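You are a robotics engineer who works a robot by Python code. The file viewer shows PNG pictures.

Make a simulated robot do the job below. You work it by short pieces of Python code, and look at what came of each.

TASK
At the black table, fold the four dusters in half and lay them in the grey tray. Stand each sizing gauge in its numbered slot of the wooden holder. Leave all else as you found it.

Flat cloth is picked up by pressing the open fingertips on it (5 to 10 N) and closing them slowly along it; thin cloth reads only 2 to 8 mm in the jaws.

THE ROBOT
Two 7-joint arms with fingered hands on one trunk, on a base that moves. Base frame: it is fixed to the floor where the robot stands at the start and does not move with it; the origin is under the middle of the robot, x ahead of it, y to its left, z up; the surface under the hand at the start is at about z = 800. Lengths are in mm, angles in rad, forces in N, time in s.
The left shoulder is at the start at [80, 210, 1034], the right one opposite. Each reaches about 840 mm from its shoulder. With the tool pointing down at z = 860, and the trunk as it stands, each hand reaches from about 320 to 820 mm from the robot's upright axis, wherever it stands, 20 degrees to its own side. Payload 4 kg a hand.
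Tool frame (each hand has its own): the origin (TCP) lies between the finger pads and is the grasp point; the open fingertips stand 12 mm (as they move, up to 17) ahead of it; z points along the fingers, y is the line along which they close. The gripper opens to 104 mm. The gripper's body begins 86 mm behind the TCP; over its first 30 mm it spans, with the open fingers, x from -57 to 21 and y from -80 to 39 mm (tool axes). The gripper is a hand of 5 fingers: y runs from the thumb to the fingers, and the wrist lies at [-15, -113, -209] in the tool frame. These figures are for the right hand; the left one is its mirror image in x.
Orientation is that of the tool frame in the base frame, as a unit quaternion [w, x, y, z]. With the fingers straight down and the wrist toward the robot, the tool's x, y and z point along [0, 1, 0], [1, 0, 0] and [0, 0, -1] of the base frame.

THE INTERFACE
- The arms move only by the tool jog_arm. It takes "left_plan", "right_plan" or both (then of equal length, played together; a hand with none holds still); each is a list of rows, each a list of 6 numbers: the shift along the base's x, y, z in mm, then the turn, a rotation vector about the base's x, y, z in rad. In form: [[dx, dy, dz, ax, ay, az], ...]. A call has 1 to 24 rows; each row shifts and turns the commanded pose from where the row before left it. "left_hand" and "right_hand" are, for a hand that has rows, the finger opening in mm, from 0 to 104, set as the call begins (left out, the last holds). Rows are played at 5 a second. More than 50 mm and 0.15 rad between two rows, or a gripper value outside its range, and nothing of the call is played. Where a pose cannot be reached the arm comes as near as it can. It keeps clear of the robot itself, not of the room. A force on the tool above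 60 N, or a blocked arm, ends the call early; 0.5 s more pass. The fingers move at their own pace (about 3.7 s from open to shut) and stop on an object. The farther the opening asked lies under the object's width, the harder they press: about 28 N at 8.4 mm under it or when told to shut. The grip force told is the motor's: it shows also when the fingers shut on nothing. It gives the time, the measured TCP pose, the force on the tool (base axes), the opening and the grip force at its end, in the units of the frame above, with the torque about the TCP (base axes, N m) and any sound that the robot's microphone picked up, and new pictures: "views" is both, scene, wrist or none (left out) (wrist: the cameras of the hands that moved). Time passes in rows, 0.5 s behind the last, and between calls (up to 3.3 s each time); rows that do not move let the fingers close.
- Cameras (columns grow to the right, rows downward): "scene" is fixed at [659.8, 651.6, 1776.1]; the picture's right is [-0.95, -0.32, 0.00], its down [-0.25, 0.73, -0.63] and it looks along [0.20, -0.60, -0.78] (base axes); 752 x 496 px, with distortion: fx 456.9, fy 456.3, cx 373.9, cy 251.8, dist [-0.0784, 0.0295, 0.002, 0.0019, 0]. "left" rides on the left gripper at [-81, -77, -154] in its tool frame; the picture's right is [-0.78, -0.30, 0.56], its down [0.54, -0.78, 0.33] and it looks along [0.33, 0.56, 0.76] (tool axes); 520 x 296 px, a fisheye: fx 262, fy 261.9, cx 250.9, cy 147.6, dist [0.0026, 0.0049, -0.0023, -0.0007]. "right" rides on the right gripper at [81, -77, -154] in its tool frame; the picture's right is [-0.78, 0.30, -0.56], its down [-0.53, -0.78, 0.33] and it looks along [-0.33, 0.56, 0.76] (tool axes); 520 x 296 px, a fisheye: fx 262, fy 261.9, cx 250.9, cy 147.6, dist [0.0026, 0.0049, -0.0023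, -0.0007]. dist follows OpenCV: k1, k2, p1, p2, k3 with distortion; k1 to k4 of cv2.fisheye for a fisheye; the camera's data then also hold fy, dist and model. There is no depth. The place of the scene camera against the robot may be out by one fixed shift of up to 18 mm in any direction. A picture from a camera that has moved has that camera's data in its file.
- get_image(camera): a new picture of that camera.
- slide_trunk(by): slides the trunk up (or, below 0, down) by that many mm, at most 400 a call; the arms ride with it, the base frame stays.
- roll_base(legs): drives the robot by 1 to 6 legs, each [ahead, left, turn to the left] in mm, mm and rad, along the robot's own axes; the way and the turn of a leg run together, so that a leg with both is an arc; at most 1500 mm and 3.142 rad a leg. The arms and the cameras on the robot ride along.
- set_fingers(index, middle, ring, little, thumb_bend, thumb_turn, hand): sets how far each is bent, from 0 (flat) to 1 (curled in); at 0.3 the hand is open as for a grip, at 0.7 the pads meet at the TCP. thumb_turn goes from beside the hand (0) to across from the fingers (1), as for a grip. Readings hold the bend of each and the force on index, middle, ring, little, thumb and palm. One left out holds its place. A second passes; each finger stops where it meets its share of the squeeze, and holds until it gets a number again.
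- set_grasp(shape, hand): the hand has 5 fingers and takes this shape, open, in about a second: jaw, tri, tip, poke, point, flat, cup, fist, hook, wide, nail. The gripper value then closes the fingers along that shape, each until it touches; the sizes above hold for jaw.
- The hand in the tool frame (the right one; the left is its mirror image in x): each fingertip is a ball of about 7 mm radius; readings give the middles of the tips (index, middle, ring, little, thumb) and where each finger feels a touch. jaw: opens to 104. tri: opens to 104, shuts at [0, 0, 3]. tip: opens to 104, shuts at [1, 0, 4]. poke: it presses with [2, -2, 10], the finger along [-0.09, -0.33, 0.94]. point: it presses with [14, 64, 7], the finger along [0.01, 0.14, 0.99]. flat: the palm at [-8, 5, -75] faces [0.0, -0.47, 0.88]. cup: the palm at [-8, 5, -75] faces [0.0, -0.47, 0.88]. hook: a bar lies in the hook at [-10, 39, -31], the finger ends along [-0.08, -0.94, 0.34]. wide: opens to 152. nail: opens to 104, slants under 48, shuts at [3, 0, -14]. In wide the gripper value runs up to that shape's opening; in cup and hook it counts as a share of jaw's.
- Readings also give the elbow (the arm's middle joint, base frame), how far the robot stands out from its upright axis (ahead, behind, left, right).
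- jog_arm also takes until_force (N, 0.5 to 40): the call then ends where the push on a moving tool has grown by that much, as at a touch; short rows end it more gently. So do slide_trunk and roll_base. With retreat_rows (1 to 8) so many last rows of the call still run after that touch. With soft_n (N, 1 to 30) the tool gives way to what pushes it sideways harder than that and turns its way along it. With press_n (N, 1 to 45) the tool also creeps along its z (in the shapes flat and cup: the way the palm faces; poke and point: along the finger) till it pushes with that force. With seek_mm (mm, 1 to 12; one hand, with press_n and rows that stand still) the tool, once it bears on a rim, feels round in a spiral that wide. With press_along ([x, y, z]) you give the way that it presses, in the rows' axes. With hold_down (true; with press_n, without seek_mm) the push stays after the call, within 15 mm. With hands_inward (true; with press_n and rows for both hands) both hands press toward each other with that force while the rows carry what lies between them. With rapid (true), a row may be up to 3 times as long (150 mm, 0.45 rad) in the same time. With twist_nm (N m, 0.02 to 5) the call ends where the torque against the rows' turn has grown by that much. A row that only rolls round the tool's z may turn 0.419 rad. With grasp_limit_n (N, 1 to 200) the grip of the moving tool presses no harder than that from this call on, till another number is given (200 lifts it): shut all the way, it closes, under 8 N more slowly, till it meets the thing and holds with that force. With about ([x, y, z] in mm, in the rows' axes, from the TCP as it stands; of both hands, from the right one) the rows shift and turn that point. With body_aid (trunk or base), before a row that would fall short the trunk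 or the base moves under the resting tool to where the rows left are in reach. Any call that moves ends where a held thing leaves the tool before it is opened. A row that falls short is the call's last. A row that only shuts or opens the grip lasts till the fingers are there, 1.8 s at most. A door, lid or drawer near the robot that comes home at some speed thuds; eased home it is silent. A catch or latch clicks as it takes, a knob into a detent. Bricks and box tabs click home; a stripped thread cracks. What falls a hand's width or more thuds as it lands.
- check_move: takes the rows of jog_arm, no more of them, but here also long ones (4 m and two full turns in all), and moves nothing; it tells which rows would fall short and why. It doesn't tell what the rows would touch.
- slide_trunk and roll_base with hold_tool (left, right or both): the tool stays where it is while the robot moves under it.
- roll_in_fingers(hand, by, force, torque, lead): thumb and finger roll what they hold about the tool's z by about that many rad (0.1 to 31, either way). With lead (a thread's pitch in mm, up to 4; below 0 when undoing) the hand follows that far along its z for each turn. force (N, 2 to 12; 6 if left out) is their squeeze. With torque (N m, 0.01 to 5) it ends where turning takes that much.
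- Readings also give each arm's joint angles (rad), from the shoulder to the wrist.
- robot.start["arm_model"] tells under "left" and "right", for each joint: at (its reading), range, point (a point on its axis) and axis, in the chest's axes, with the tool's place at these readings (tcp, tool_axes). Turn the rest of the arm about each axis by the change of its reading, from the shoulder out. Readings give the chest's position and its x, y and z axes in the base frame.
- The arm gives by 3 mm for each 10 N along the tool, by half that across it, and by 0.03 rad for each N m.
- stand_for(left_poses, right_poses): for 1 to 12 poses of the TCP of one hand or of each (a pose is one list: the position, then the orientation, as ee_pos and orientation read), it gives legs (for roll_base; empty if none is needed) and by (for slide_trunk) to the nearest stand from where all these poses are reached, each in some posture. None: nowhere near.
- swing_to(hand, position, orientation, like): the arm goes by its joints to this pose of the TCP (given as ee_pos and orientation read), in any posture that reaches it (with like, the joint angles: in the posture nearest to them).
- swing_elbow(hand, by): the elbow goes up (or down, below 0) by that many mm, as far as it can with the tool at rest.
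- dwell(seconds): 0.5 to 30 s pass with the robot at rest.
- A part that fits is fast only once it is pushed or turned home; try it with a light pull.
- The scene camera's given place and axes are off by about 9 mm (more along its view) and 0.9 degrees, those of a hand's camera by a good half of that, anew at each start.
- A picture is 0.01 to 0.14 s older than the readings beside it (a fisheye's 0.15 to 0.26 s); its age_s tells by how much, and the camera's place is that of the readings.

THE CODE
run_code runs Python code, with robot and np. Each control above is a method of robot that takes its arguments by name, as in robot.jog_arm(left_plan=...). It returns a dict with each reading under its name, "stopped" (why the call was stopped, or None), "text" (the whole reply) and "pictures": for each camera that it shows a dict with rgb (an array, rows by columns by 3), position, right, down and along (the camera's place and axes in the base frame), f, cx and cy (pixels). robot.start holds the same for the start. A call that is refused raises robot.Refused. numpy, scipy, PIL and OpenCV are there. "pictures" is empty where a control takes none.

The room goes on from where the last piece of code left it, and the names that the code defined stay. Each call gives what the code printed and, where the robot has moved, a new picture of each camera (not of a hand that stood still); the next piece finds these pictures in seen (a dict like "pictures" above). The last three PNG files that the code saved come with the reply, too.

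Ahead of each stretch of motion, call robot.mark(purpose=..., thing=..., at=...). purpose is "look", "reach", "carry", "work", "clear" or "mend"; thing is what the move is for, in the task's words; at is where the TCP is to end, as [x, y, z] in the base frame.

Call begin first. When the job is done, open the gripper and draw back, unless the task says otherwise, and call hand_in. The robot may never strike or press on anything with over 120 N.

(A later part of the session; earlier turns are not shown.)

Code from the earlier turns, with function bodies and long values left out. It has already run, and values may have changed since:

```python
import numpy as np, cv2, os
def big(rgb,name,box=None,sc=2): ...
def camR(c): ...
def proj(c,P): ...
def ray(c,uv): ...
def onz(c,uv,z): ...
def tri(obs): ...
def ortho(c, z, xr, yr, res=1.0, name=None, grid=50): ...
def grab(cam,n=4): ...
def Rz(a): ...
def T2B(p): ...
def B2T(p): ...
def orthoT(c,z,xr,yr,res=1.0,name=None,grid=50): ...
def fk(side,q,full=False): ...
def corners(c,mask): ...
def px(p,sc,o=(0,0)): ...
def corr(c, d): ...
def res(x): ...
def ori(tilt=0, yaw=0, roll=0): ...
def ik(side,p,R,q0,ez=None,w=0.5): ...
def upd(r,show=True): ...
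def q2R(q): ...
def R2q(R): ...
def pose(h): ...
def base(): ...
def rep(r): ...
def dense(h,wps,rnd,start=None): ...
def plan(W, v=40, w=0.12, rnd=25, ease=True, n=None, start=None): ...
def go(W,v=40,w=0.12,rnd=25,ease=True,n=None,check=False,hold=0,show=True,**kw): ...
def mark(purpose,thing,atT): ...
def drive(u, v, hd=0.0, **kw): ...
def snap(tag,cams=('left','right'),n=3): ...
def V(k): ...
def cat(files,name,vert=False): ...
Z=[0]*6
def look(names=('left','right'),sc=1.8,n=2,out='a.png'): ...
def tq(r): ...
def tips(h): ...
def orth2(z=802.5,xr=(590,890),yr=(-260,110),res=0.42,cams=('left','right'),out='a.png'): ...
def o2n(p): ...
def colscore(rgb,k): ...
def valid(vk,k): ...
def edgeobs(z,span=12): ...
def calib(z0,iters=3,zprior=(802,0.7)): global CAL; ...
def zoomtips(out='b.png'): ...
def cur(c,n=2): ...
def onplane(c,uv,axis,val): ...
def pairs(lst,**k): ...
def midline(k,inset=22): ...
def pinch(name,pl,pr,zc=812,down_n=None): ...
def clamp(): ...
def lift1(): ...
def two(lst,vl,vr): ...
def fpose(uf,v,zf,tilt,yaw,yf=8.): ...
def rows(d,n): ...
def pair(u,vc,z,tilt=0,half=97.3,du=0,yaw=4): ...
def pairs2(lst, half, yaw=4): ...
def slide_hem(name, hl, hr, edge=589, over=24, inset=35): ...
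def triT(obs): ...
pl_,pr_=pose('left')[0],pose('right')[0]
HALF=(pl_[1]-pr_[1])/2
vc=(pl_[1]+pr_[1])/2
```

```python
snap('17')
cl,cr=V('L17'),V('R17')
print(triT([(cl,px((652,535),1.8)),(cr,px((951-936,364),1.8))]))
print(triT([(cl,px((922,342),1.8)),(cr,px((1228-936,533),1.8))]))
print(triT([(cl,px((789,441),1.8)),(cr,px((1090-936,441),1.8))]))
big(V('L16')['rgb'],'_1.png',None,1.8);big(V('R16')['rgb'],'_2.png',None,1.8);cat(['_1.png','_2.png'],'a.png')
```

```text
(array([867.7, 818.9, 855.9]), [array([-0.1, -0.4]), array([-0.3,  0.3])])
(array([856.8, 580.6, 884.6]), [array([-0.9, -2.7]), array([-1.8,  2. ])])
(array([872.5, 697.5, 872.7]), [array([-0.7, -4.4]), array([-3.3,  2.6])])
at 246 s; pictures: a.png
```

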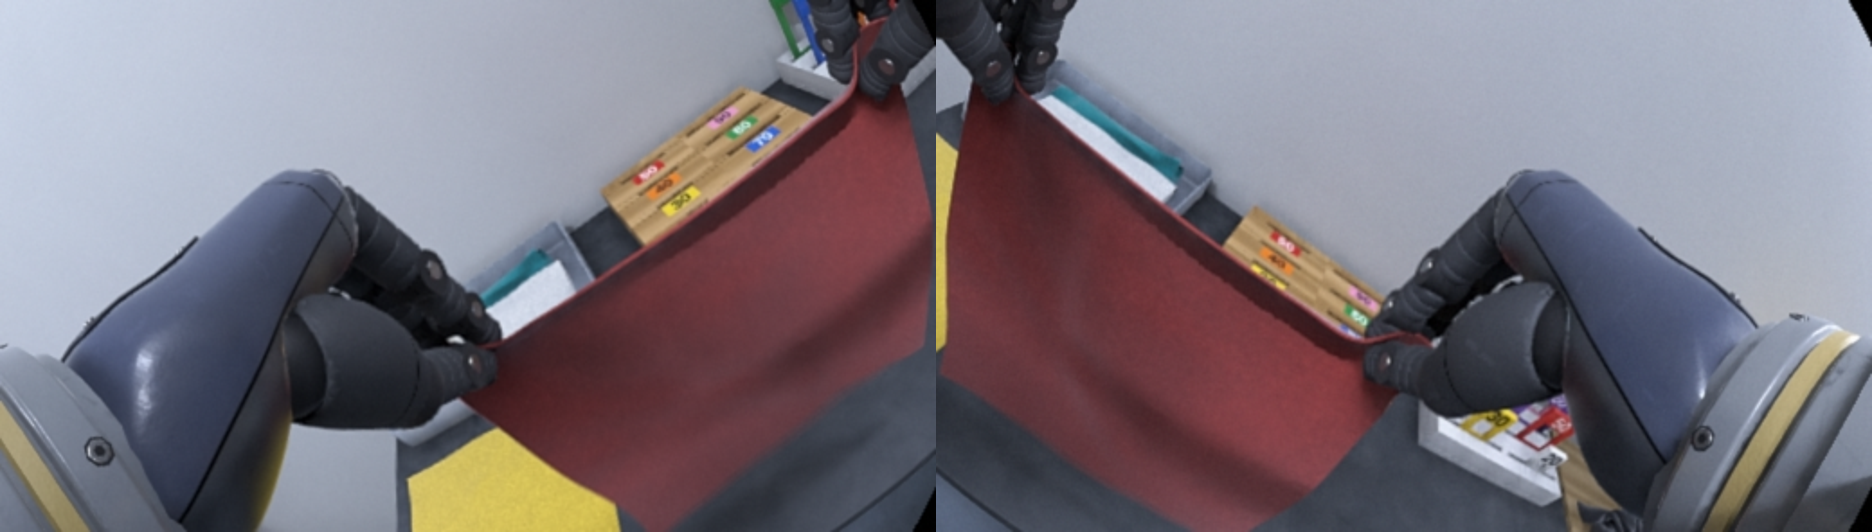

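```python
vc=731
mark('carry','red duster',[950,vc+HALF,1062])
W=pairs([(895,720,1112,25),(949,vc,1112,25),(950,vc,1064,25)],half=HALF)
r=go(W,v=18,rnd=14,hold=2)
snap('18')
cl,cr=V('L18'),V('R18')
look()
```

```text
t 248.4 stopped: None base [ 3.31019e+02  7.03012e+02 -1.00000e-02]
  left [ 949.2  830.6 1064. ] rot [ -0.9 -25.   -3.9] F [0.3 1.  1.3] gap 0.0 grip 16.0 ff [0.0, 0.0, 0.0, 0.0, 0.0, 0.0] q [ 0.59  1.24 -1.06  1.76  0.47 -1.36  0.79] elb [ 636. 1085. 1049.]
  right [ 949.8  630.  1064.3] rot [  0.8 -25.    3.7] F [ 0.1 -1.5  0.8] gap 0.0 grip 16.0 ff [0.0, 0.0, 0.1, 0.0, 0.1, 0.0] q [ 0.37  1.2  -0.98  1.69  0.34 -1.44  0.79] elb [ 655.  378. 1035.]
at 249 s; pictures: scene, right, left, a.png
```

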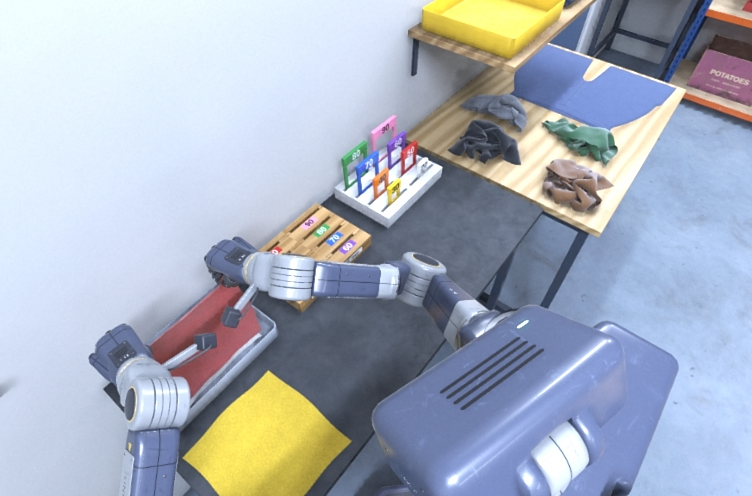

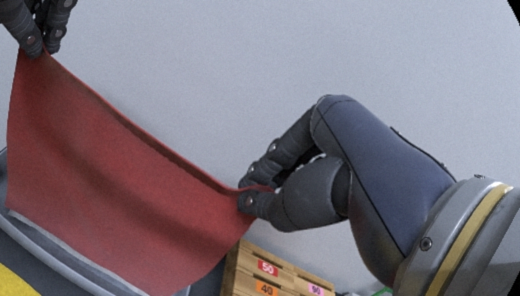

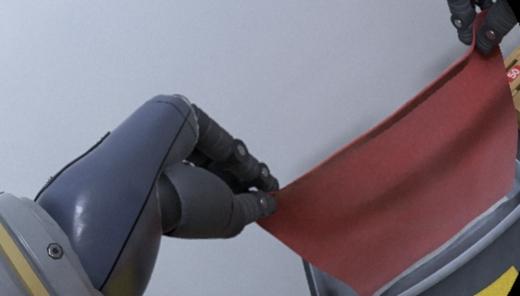

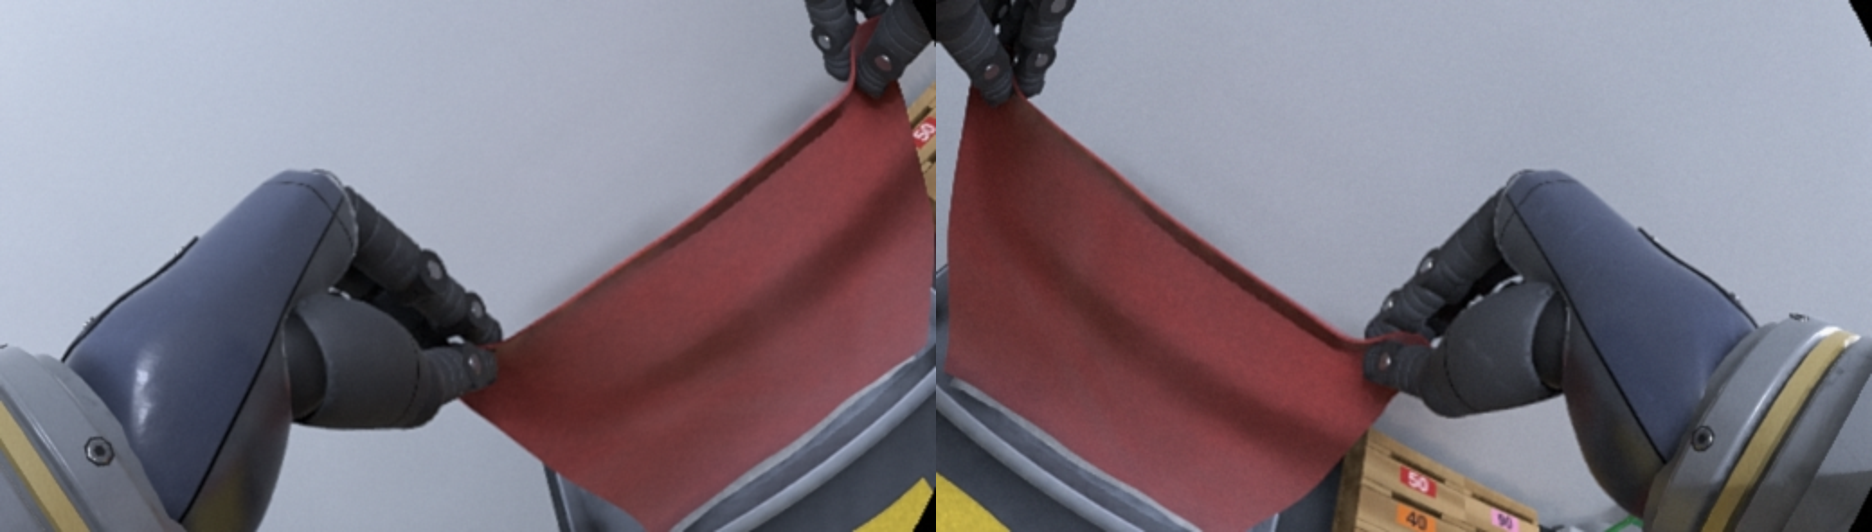

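```python
mark('work','red duster',[1005,vc+HALF,873])
r=go(pairs([(961,vc,1047,25),(999,vc,1031,25),(1090,vc,936,25)],half=HALF),v=24,rnd=12)
snap('19')
orthoT(cur('scene',4),814,(880,1140),(540,920),0.5,'b.png')
orth2(814,(890,1130),(560,900),0.45)
```

```text
t 251.9 stopped: None base [ 3.31019e+02  7.03012e+02 -1.00000e-02]
  left [1089.8  831.8  935.6] rot [ -0.9 -25.   -3.9] F [-0.9  1.2  1.2] gap 0.0 grip 16.0 ff [0.1, 0.0, 0.0, 0.0, 0.1, 0.1] q [ 0.39  1.15 -1.14  1.08  0.36 -0.79  0.73] elb [ 656. 1033. 1025.]
  right [1089.7  630.4  935.2] rot [  0.9 -24.9   4.3] F [-0.   0.3  1.1] gap 0.0 grip 16.5 ff [0.0, 0.1, 0.0, 0.1, 0.0, 0.0] q [ 0.21  1.13 -1.02  1.    0.25 -0.83  0.74] elb [ 663.  422. 1016.]
at 252 s; pictures: scene, right, left, b.png, a.png
```

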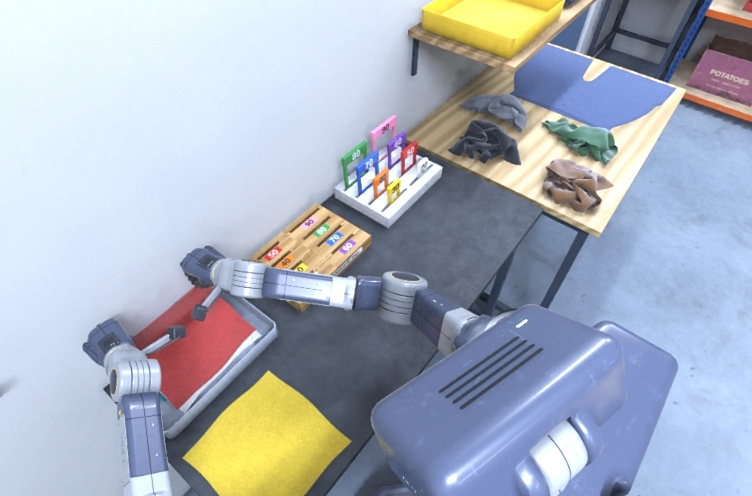

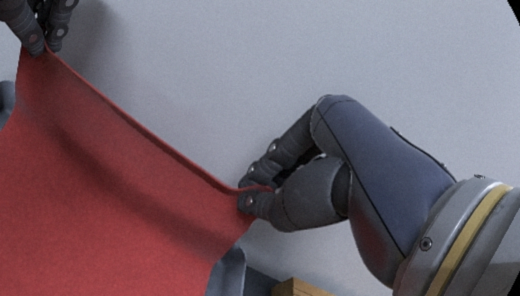

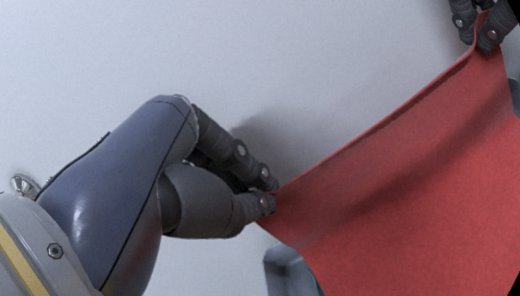

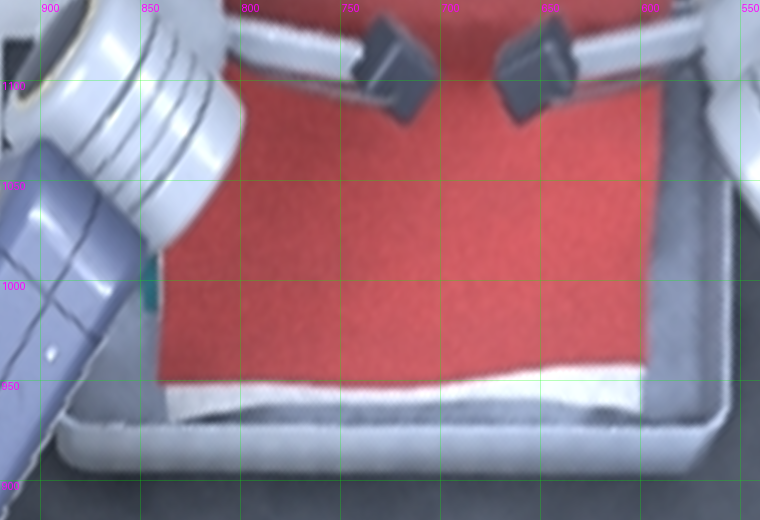

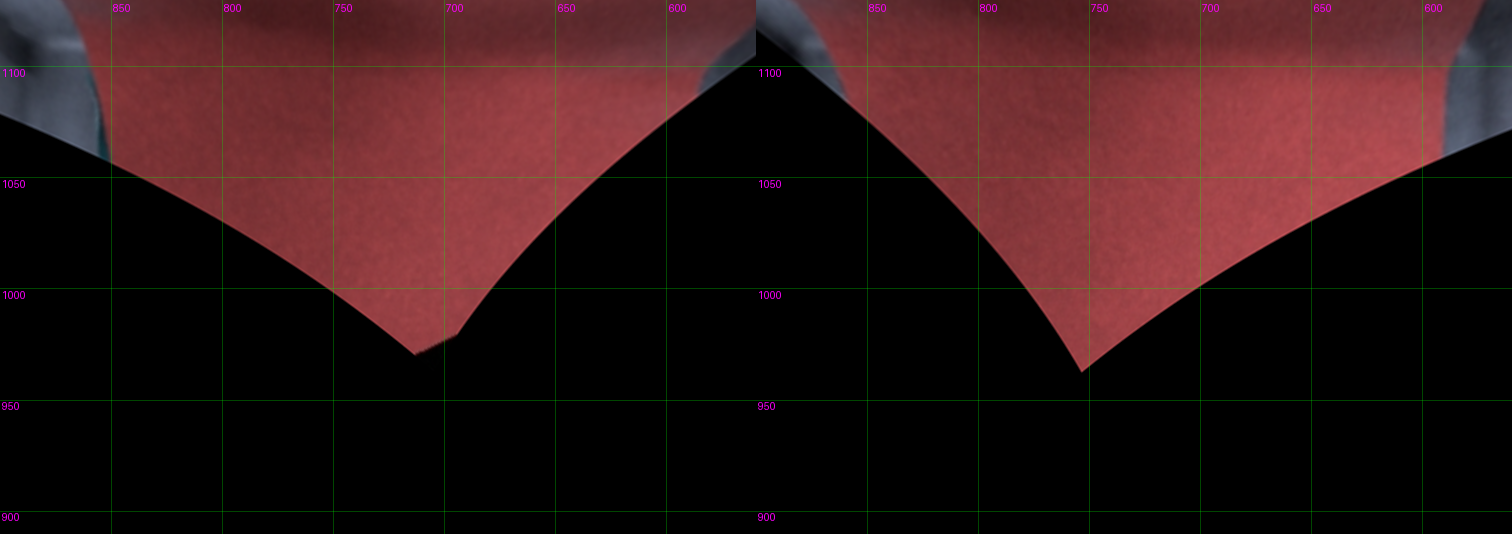

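```python
r=go(pairs([(1056,730,912,18),(1014,729,874,8)],half=HALF),v=20,rnd=12)
snap('20')
orth2(814,(890,1130),(560,900),0.45)
look(out='b.png')
```

```text
t 254.0 stopped: None base [ 3.31019e+02  7.03012e+02 -1.00000e-02]
  left [1013.8  829.5  874.7] rot [-0.2 -8.1 -3.9] F [1.9 0.5 1. ] gap 0.0 grip 16.7 ff [0.1, 0.0, 0.0, 0.0, 0.0, 0.0] q [ 0.44  1.09 -1.18  1.21  0.53 -1.07  0.66] elb [ 643. 1043. 1011.]
  right [1013.9  628.9  874.4] rot [ 0.4 -8.1  3.7] F [0.5 0.8 1.6] gap 0.0 grip 16.0 ff [0.1, 0.0, 0.1, 0.0, 0.2, 0.0] q [ 0.26  1.05 -1.04  1.14  0.41 -1.11  0.66] elb [649. 413. 998.]
at 254 s; pictures: scene, right, left, a.png, b.png
```

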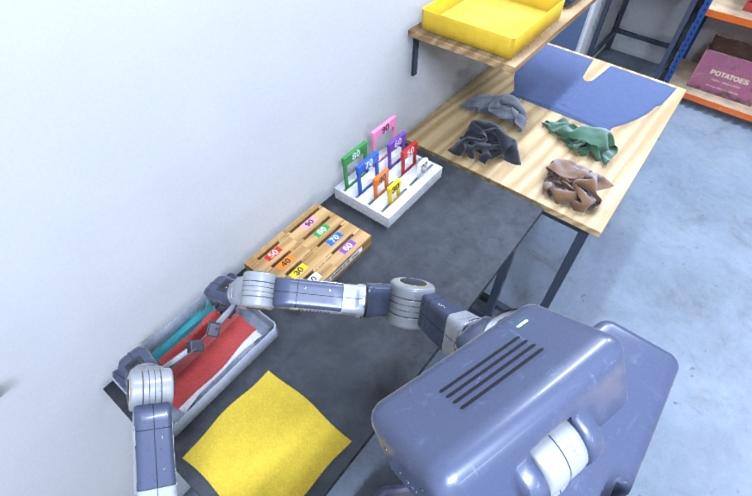

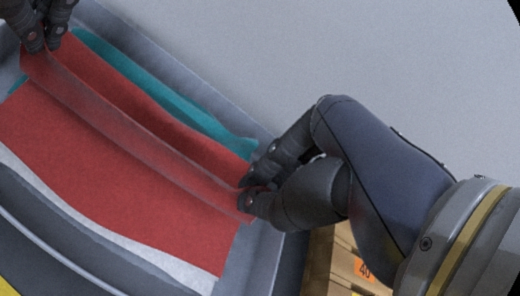

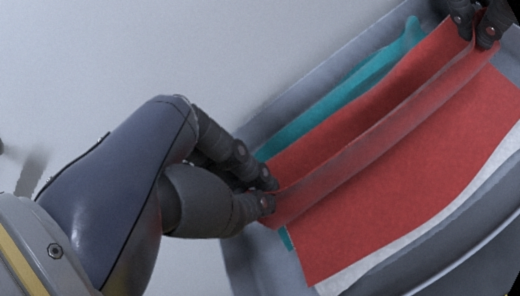

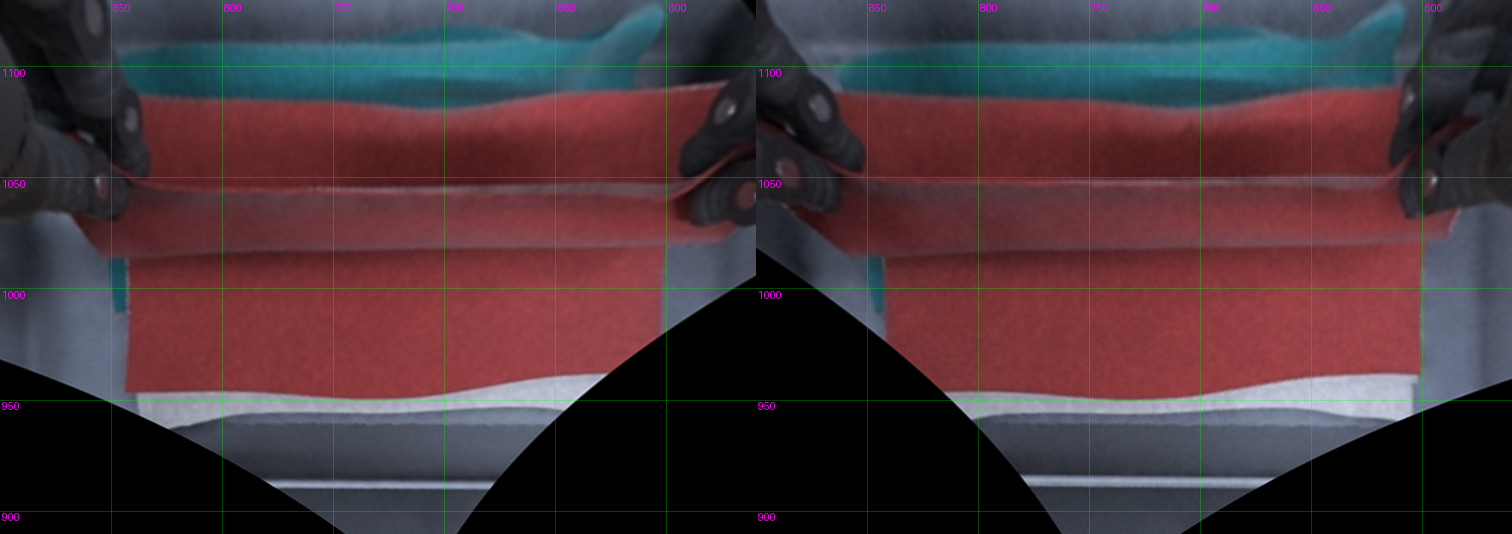

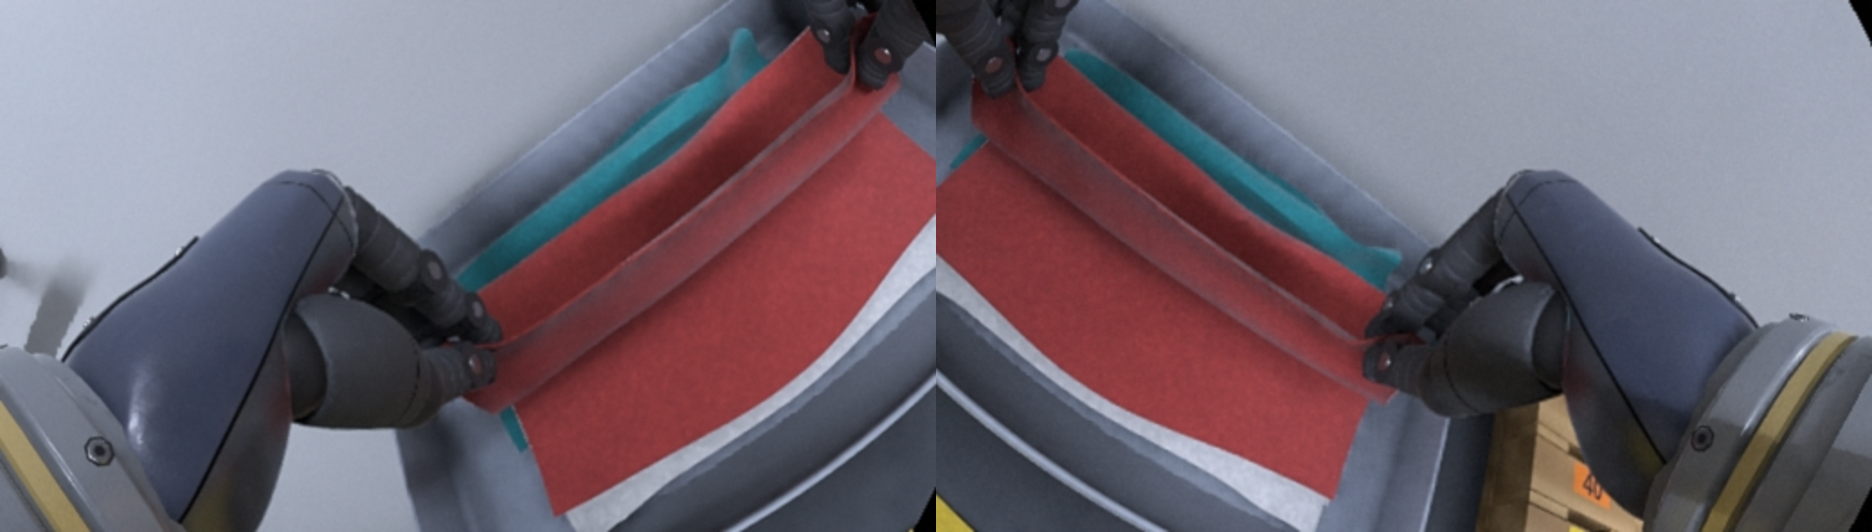

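```python
mark('work','red duster',[975.5,725+HALF,832])
r=go(pairs2([(992,726,856,4,-2),(979,725,832,2,-3.7)],HALF),v=12,rnd=8)
look(out='b.png')
mark('clear','red duster',[975,725+HALF,900])
r=upd(robot.jog_arm(left_plan=[Z]*4+rows([0,0,10],2)+rows([0,0,58],3),right_plan=[Z]*4+rows([0,0,10],2)+rows([0,0,58],3),left_hand=22,right_hand=22))
snap('21')
orth2(817,(890,1130),(560,900),0.45)
```

```text
t 255.9 stopped: None base [ 3.31019e+02  7.03012e+02 -1.00000e-02]
  left [975.4 826.  831.4] rot [ 0.  -2.  -3.9] F [-1.1  0.7  2.3] gap 0.0 grip 16.2 ff [0.2, 0.1, 0.0, 0.1, 0.1, 0.0] q [ 0.47  1.01 -1.22  1.26  0.53 -1.13  0.66] elb [ 629. 1044.  990.]
  right [982.6 624.1 832.3] rot [-0.1 -2.3  4.1] F [0.1 0.1 0.1] gap 0.0 grip 15.9 ff [0.0, 0.0, 0.0, 0.0, 0.0, 0.0] q [ 0.29  0.99 -1.08  1.17  0.44 -1.15  0.65] elb [636. 407. 982.]
t 258.9 stopped: None base [ 3.31019e+02  7.03012e+02 -1.00000e-02]
  left [975.5 825.7 899.4] rot [ 0. -2. -4.] F [-1.2  1.7 -0.1] gap 22.5 grip 0.0 ff [0.1, 0.1, 0.0, 0.1, 0.1, 0.1] q [ 0.46  1.13 -1.15  1.32  0.62 -1.27  0.65] elb [ 645. 1049. 1021.]
  right [982.  624.2 900.8] rot [-0.1 -2.3  4.1] F [ 0.9 -4.8  0.8] gap 21.6 grip 0.0 ff [0.1, 0.1, 0.0, 0.1, 0.0, 0.0] q [ 0.29  1.1  -1.03  1.24  0.52 -1.3   0.64] elb [ 653.  403. 1011.]
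at 259 s; pictures: scene, right, left, b.png, a.png
```

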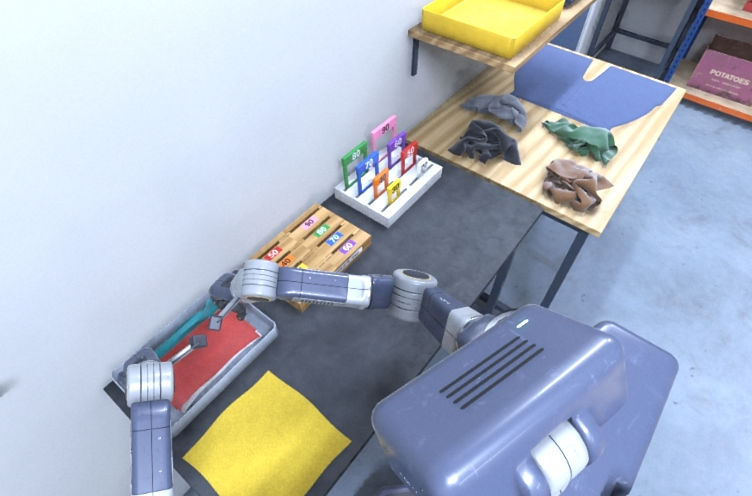

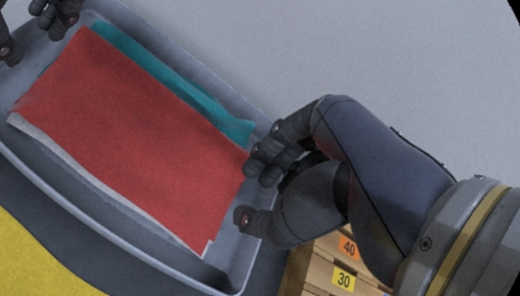

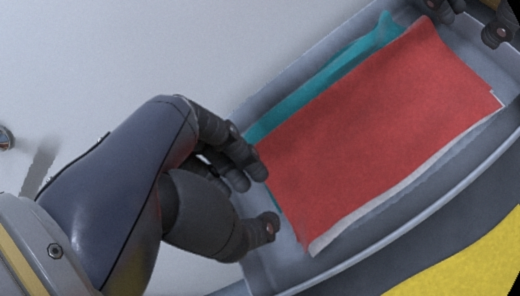

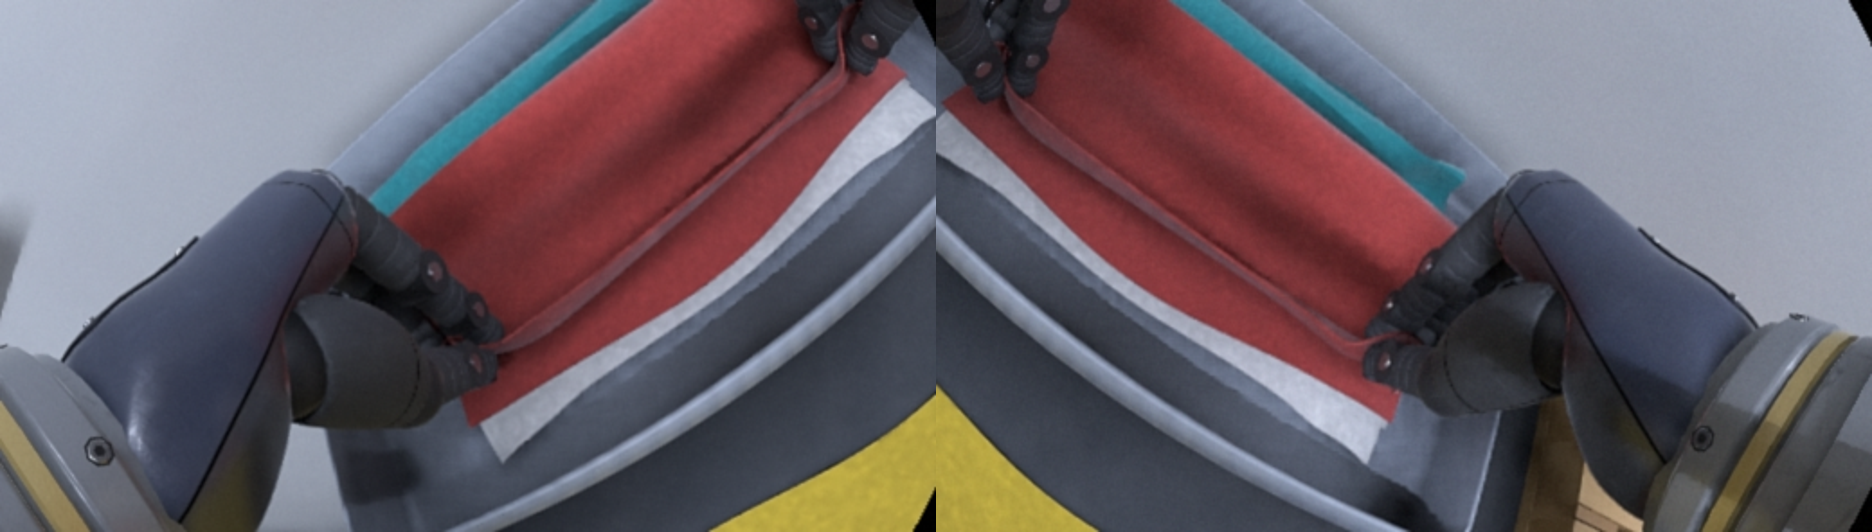

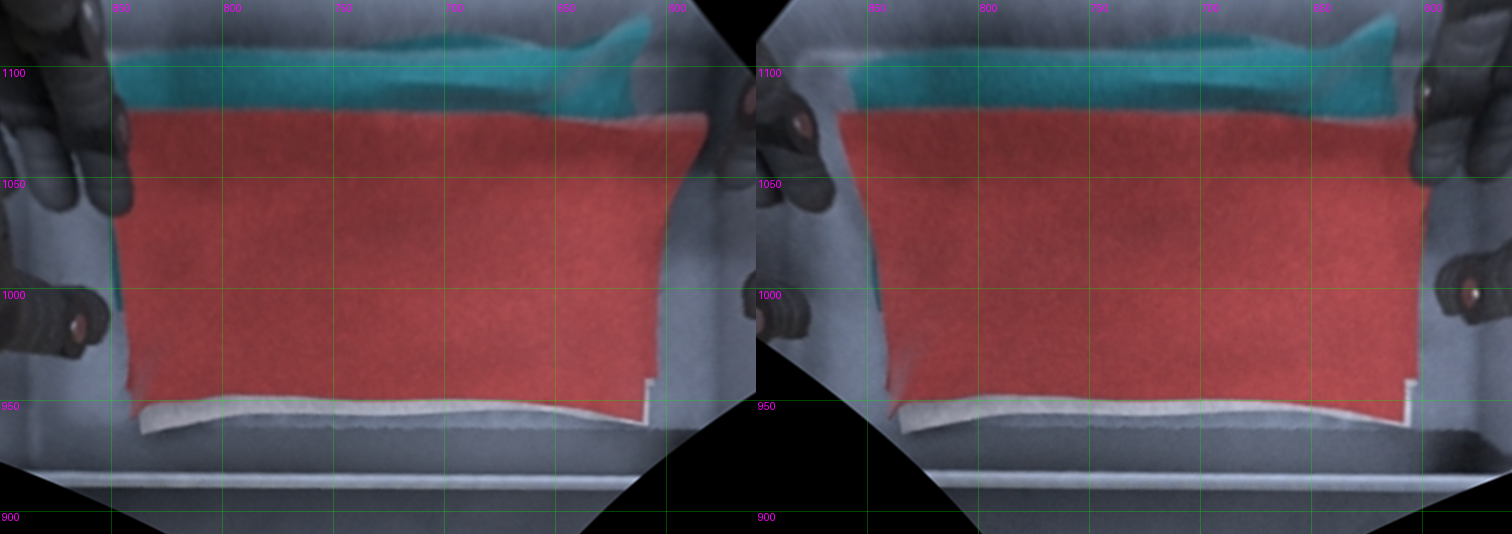

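```python
mark('reach','yellow duster',[755,870,900])
r=drive(110,750)
snap('22')
orth2(802.5,(570,900),(620,930),0.45)
orthoT(cur('scene',4),802.5,(570,900),(620,930),0.5,'b.png')
```

```text
t 261.2 stopped: None base [ 1.11382e+02  7.56199e+02 -2.00000e-03]
  left [756.5 880.8 899.1] rot [ 0.  -2.  -3.3] F [-0.4  1.6  0.4] gap 22.5 grip 0.0 ff [0.1, 0.0, 0.0, 0.0, 0.0, 0.1] q [ 0.46  1.13 -1.15  1.32  0.62 -1.27  0.65] elb [ 423. 1100. 1021.]
  right [765.7 678.7 899.7] rot [ 0.1 -2.   4.7] F [-0.8 -1.7  0.2] gap 21.6 grip 0.1 ff [0.0, 0.0, 0.0, 0.0, 0.1, 0.0] q [ 0.28  1.1  -1.03  1.23  0.52 -1.3   0.64] elb [ 439.  455. 1011.]
at 261 s; pictures: scene, right, left, a.png, b.png
```

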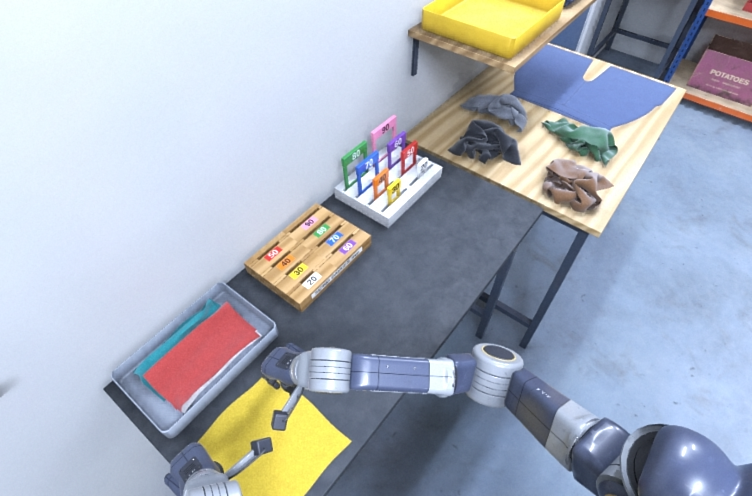

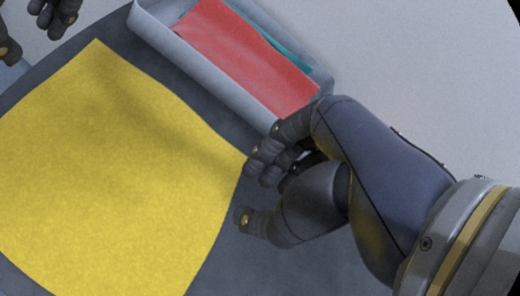

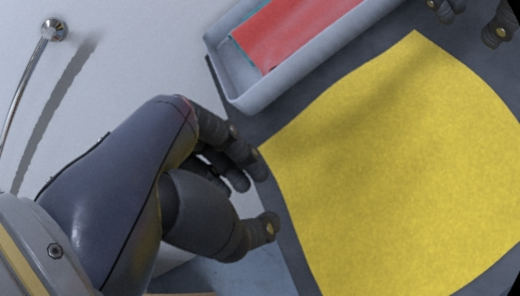

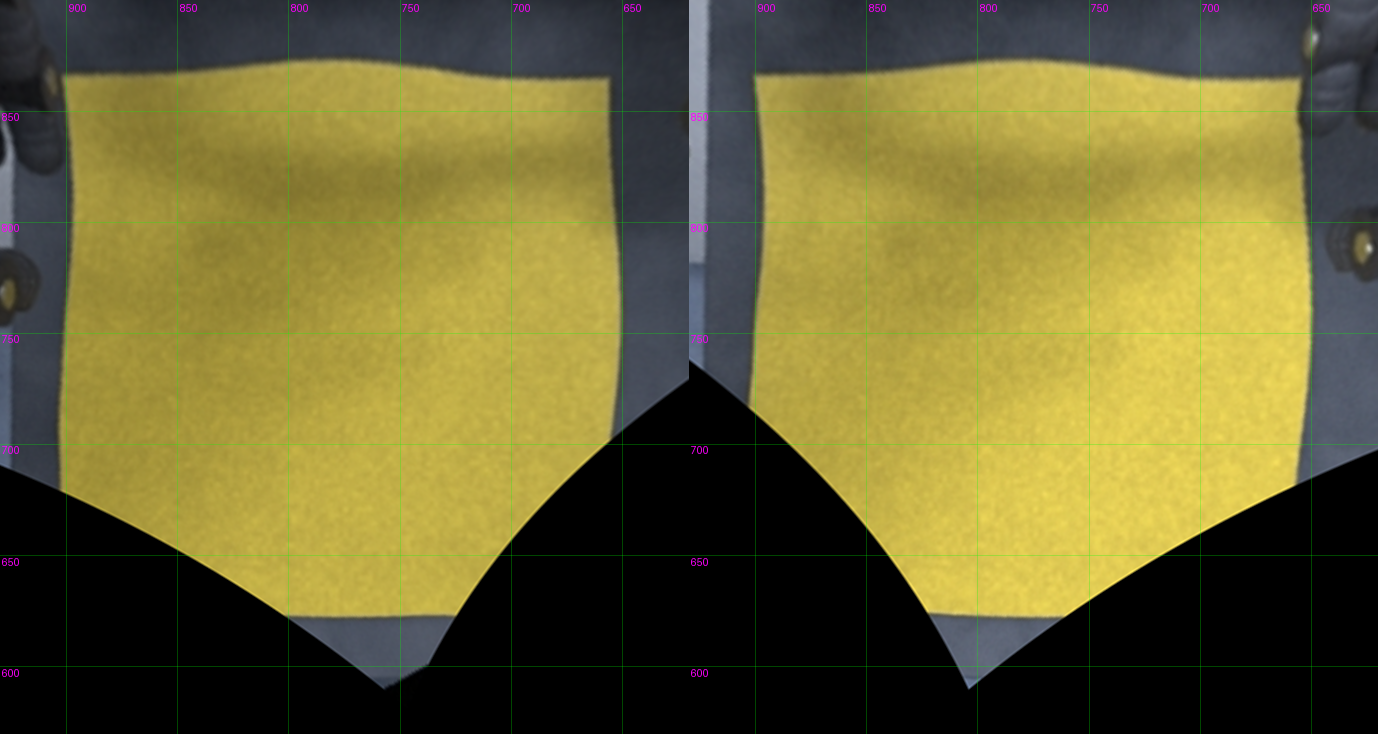

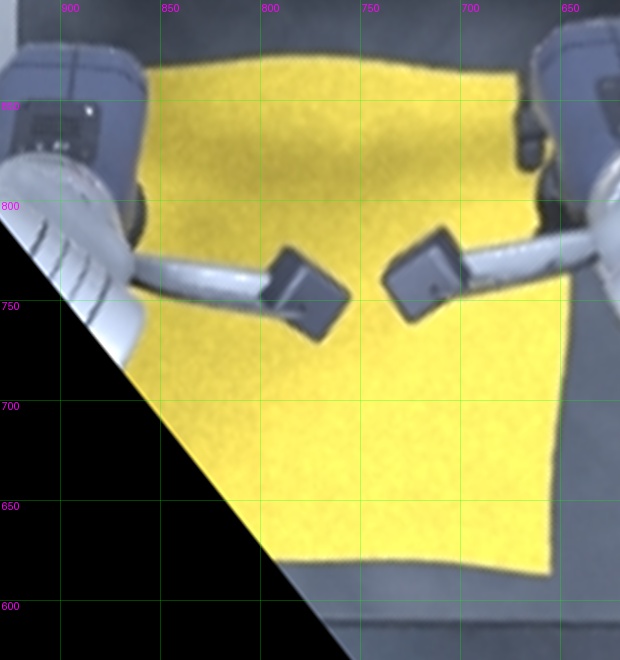

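```python
RL4,RR4=ori(0,-4),ori(0,4)
mark('reach','yellow duster',[650,878,845])
r=go({'left':[([700,878,885],RL4),([650,878,845],RL4)],'right':[([705,680,885],RR4),([650,680,845],RR4)]},v=26,rnd=20,left_hand=0,right_hand=0,grasp_limit_n=14)
snap('23')
orth2(802.5,(570,760),(620,930),0.45)
```

```text
t 263.1 stopped: None base [ 1.11476e+02  7.56233e+02 -2.00000e-03]
  left [649.7 877.3 845.6] rot [ 0.2 -0.4 -4.1] F [-1.4  0.7  1.1] gap 0.0 grip 2.6 ff [0.1, 0.0, 0.0, 0.0, 0.0, 0.1] q [ 0.68  0.88 -1.33  1.72  0.44 -1.37  0.76] elb [ 357. 1125.  962.]
  right [649.6 680.  845.4] rot [-0.3 -0.2  3.7] F [ 0.  -2.4 -0.9] gap 0.0 grip 3.3 ff [0.0, 0.1, 0.0, 0.0, 0.0, 0.1] q [ 0.48  0.82 -1.2   1.66  0.33 -1.45  0.79] elb [372. 430. 945.]
at 264 s; pictures: scene, right, left, a.png
```

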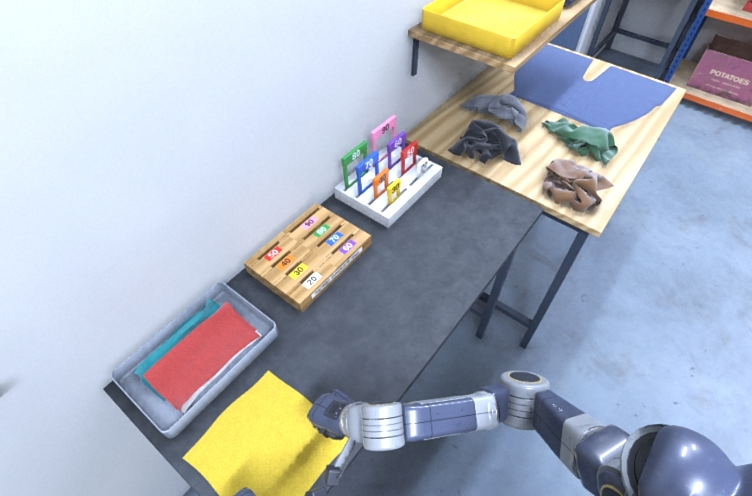

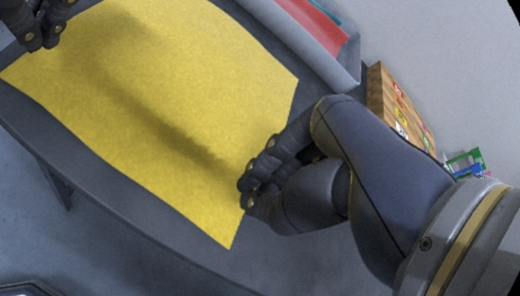

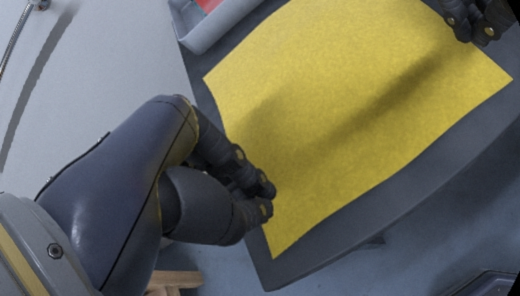

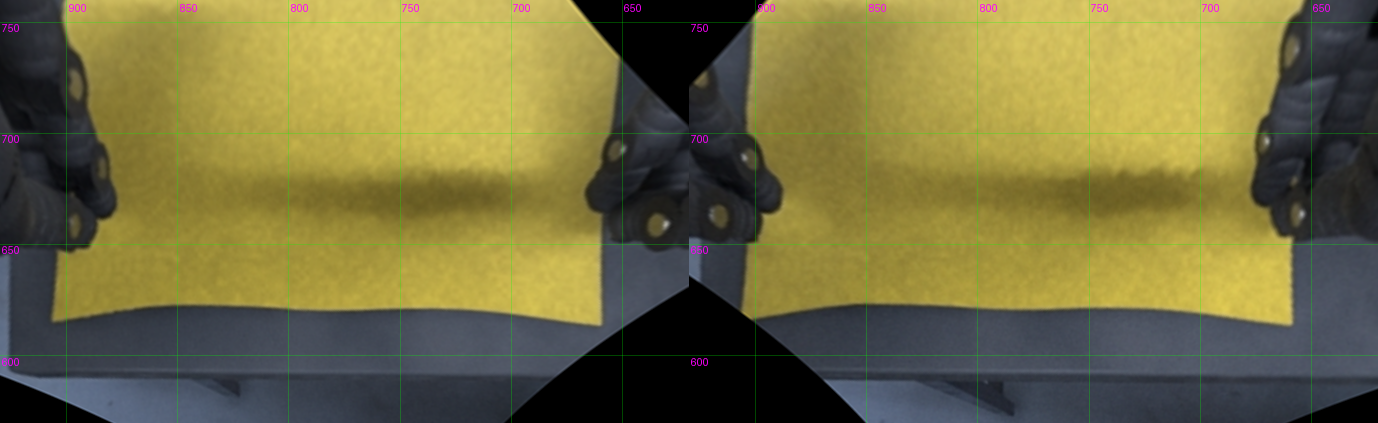

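```python
slide_hem('yellow duster',(619,883),(616.5,682),edge=591,over=25)
snap('24')
orth2(802.5,(540,730),(620,930),0.45)
```

```text
t 265.0 stopped: None base [ 1.11382e+02  7.56199e+02 -2.00000e-03]
  left [650.8 883.6 812.4] rot [-0.3  0.1 -4.1] F [-2.1  1.1  2.8] gap 0.0 grip 13.9 ff [0.0, 0.0, 0.0, 0.0, 0.0, 0.1] q [ 0.73  0.83 -1.39  1.66  0.41 -1.28  0.74] elb [ 343. 1125.  951.]
  right [648.1 681.5 811.9] rot [0.1 0.2 4.2] F [ 0.9 -3.4  2.2] gap 0.0 grip 10.2 ff [0.1, 0.0, 0.1, 0.0, 0.0, 0.0] q [ 0.51  0.76 -1.26  1.62  0.29 -1.36  0.78] elb [360. 430. 934.]
t 265.9 stopped: None base [ 1.11476e+02  7.56233e+02 -2.00000e-03]
  left [651.2 884.3 811.8] rot [-0.2 -0.1 -4.1] F [-1.7  2.5  9. ] gap 0.0 grip 14.2 ff [0.0, 0.0, 0.0, 0.0, 0.0, 0.0] q [ 0.73  0.83 -1.39  1.66  0.4  -1.27  0.74] elb [ 342. 1125.  950.]
  right [649.1 681.2 811.4] rot [ 0.1 -0.2  4.2] F [ 0.4 -4.2  8. ] gap 0.0 grip 14.4 ff [0.0, 0.0, 0.0, 0.0, 0.0, 0.1] q [ 0.51  0.76 -1.26  1.61  0.29 -1.35  0.78] elb [358. 431. 933.]
t 267.6 stopped: None base [ 1.11476e+02  7.56233e+02 -3.00000e-03]
  left [599.9 882.6 812.5] rot [-0.1 -0.3 -4.1] F [7.8 1.6 9.5] gap 0.0 grip 14.6 ff [0.0, 0.1, 0.1, 0.0, 0.1, 0.0] q [ 0.87  0.73 -1.5   1.86  0.31 -1.36  0.76] elb [ 305. 1129.  930.]
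  right [600.6 682.1 812.3] rot [ 0.3 -0.6  4. ] F [ 8.6 -2.8 11.2] gap 0.0 grip 14.3 ff [0.0, 0.0, 0.0, 0.1, 0.0, 0.0] q [ 0.61  0.64 -1.34  1.8   0.18 -1.43  0.8 ] elb [324. 429. 912.]
[[602.9 875.1 808.7]
 [604.4 892.8 808.4]] [[606.5 688.6 808.3]
 [604.  671.4 810.2]]
at 268 s; pictures: scene, right, left, a.png
```

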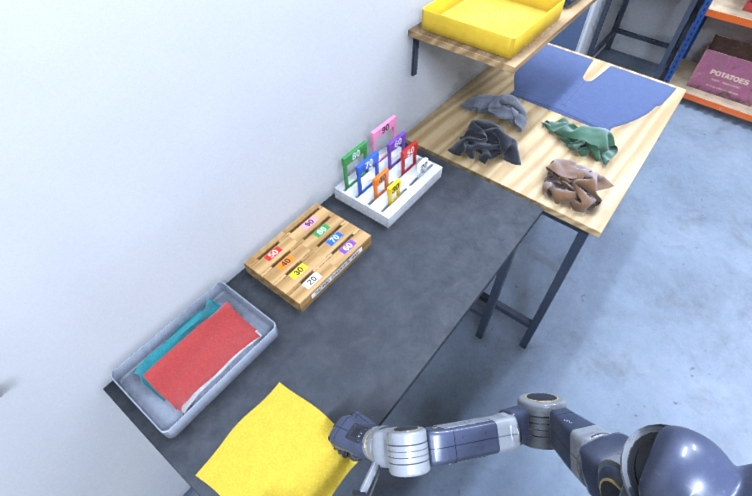

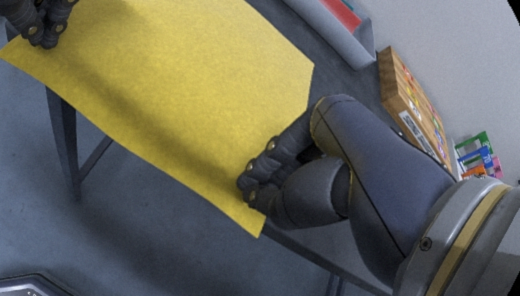

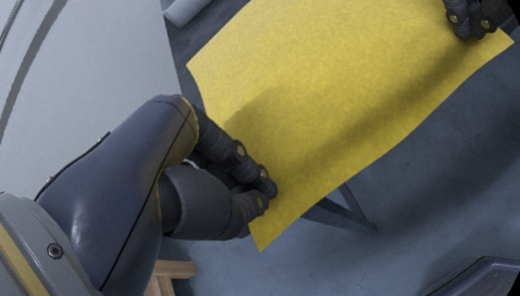

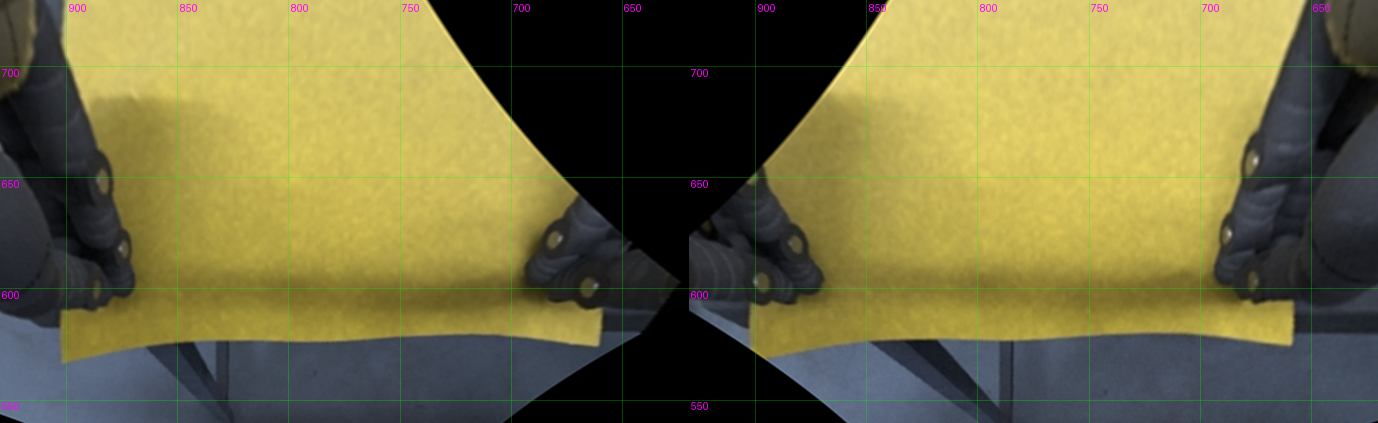

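```python
r=upd(robot.jog_arm(right_plan=rows([-6,0,0],2),press_n=9))
orth2(802.5,(540,730),(620,930),0.45,out='b.png')
HALF=100.3; vc=782.3
mark('reach','yellow duster',[580,vc+HALF,806])
W=pairs([(597,vc,835,8),(553,vc,826,35),(559,vc,808,50),(582,vc,809,50)],half=HALF)
r=go(W,v=22,w=0.12,rnd=10,left_hand=44,right_hand=44,hold=1)
print(np.round(tips('left')[[0,4]],1),np.round(tips('right')[[0,4]],1))
snap('25')
look()
```

```text
t 271.0 stopped: None base [ 1.11476e+02  7.56233e+02 -2.00000e-03]
  left [599.6 882.6 812.5] rot [-0.1 -0.2 -4.1] F [7.4 1.3 8.8] gap 0.0 grip 14.0 ff [0.0, 0.1, 0.0, 0.1, 0.0, 0.0] q [ 0.87  0.73 -1.5   1.86  0.31 -1.36  0.76] elb [ 305. 1129.  930.]
  right [593.6 682.5 812.3] rot [ 0.3 -0.4  4. ] F [ 6.7 -1.5  9.1] gap 0.0 grip 13.6 ff [0.0, 0.0, 0.0, 0.1, 0.1, 0.0] q [ 0.62  0.62 -1.35  1.82  0.17 -1.44  0.8 ] elb [319. 429. 909.]
t 273.9 stopped: None base [ 1.11382e+02  7.56199e+02 -2.00000e-03]
  left [578.8 881.9 804.8] rot [ -1.7 -49.4  -3.3] F [-2.8 -0.3 -1.1] gap 42.3 grip 0.2 ff [0.0, 0.0, 0.0, 0.0, 0.0, 0.1] q [ 1.31  0.74 -2.49  1.8  -1.24 -1.09  1.96] elb [ 236. 1176.  946.]
  right [579.  681.9 804.4] rot [  1.6 -49.3   3.7] F [-0.7 -1.4  2.3] gap 42.0 grip 0.1 ff [0.0, 0.0, 0.1, 0.1, 0.0, 0.0] q [ 1.29  0.54 -2.42  1.75 -1.28 -1.06  1.8 ] elb [225. 381. 907.]
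[[600.9 874.8 823.6]
 [561.8 882.3 780.1]] [[600.1 689.9 823.2]
 [562.1 681.1 779.8]]
at 274 s; pictures: scene, right, left, b.png, a.png
```

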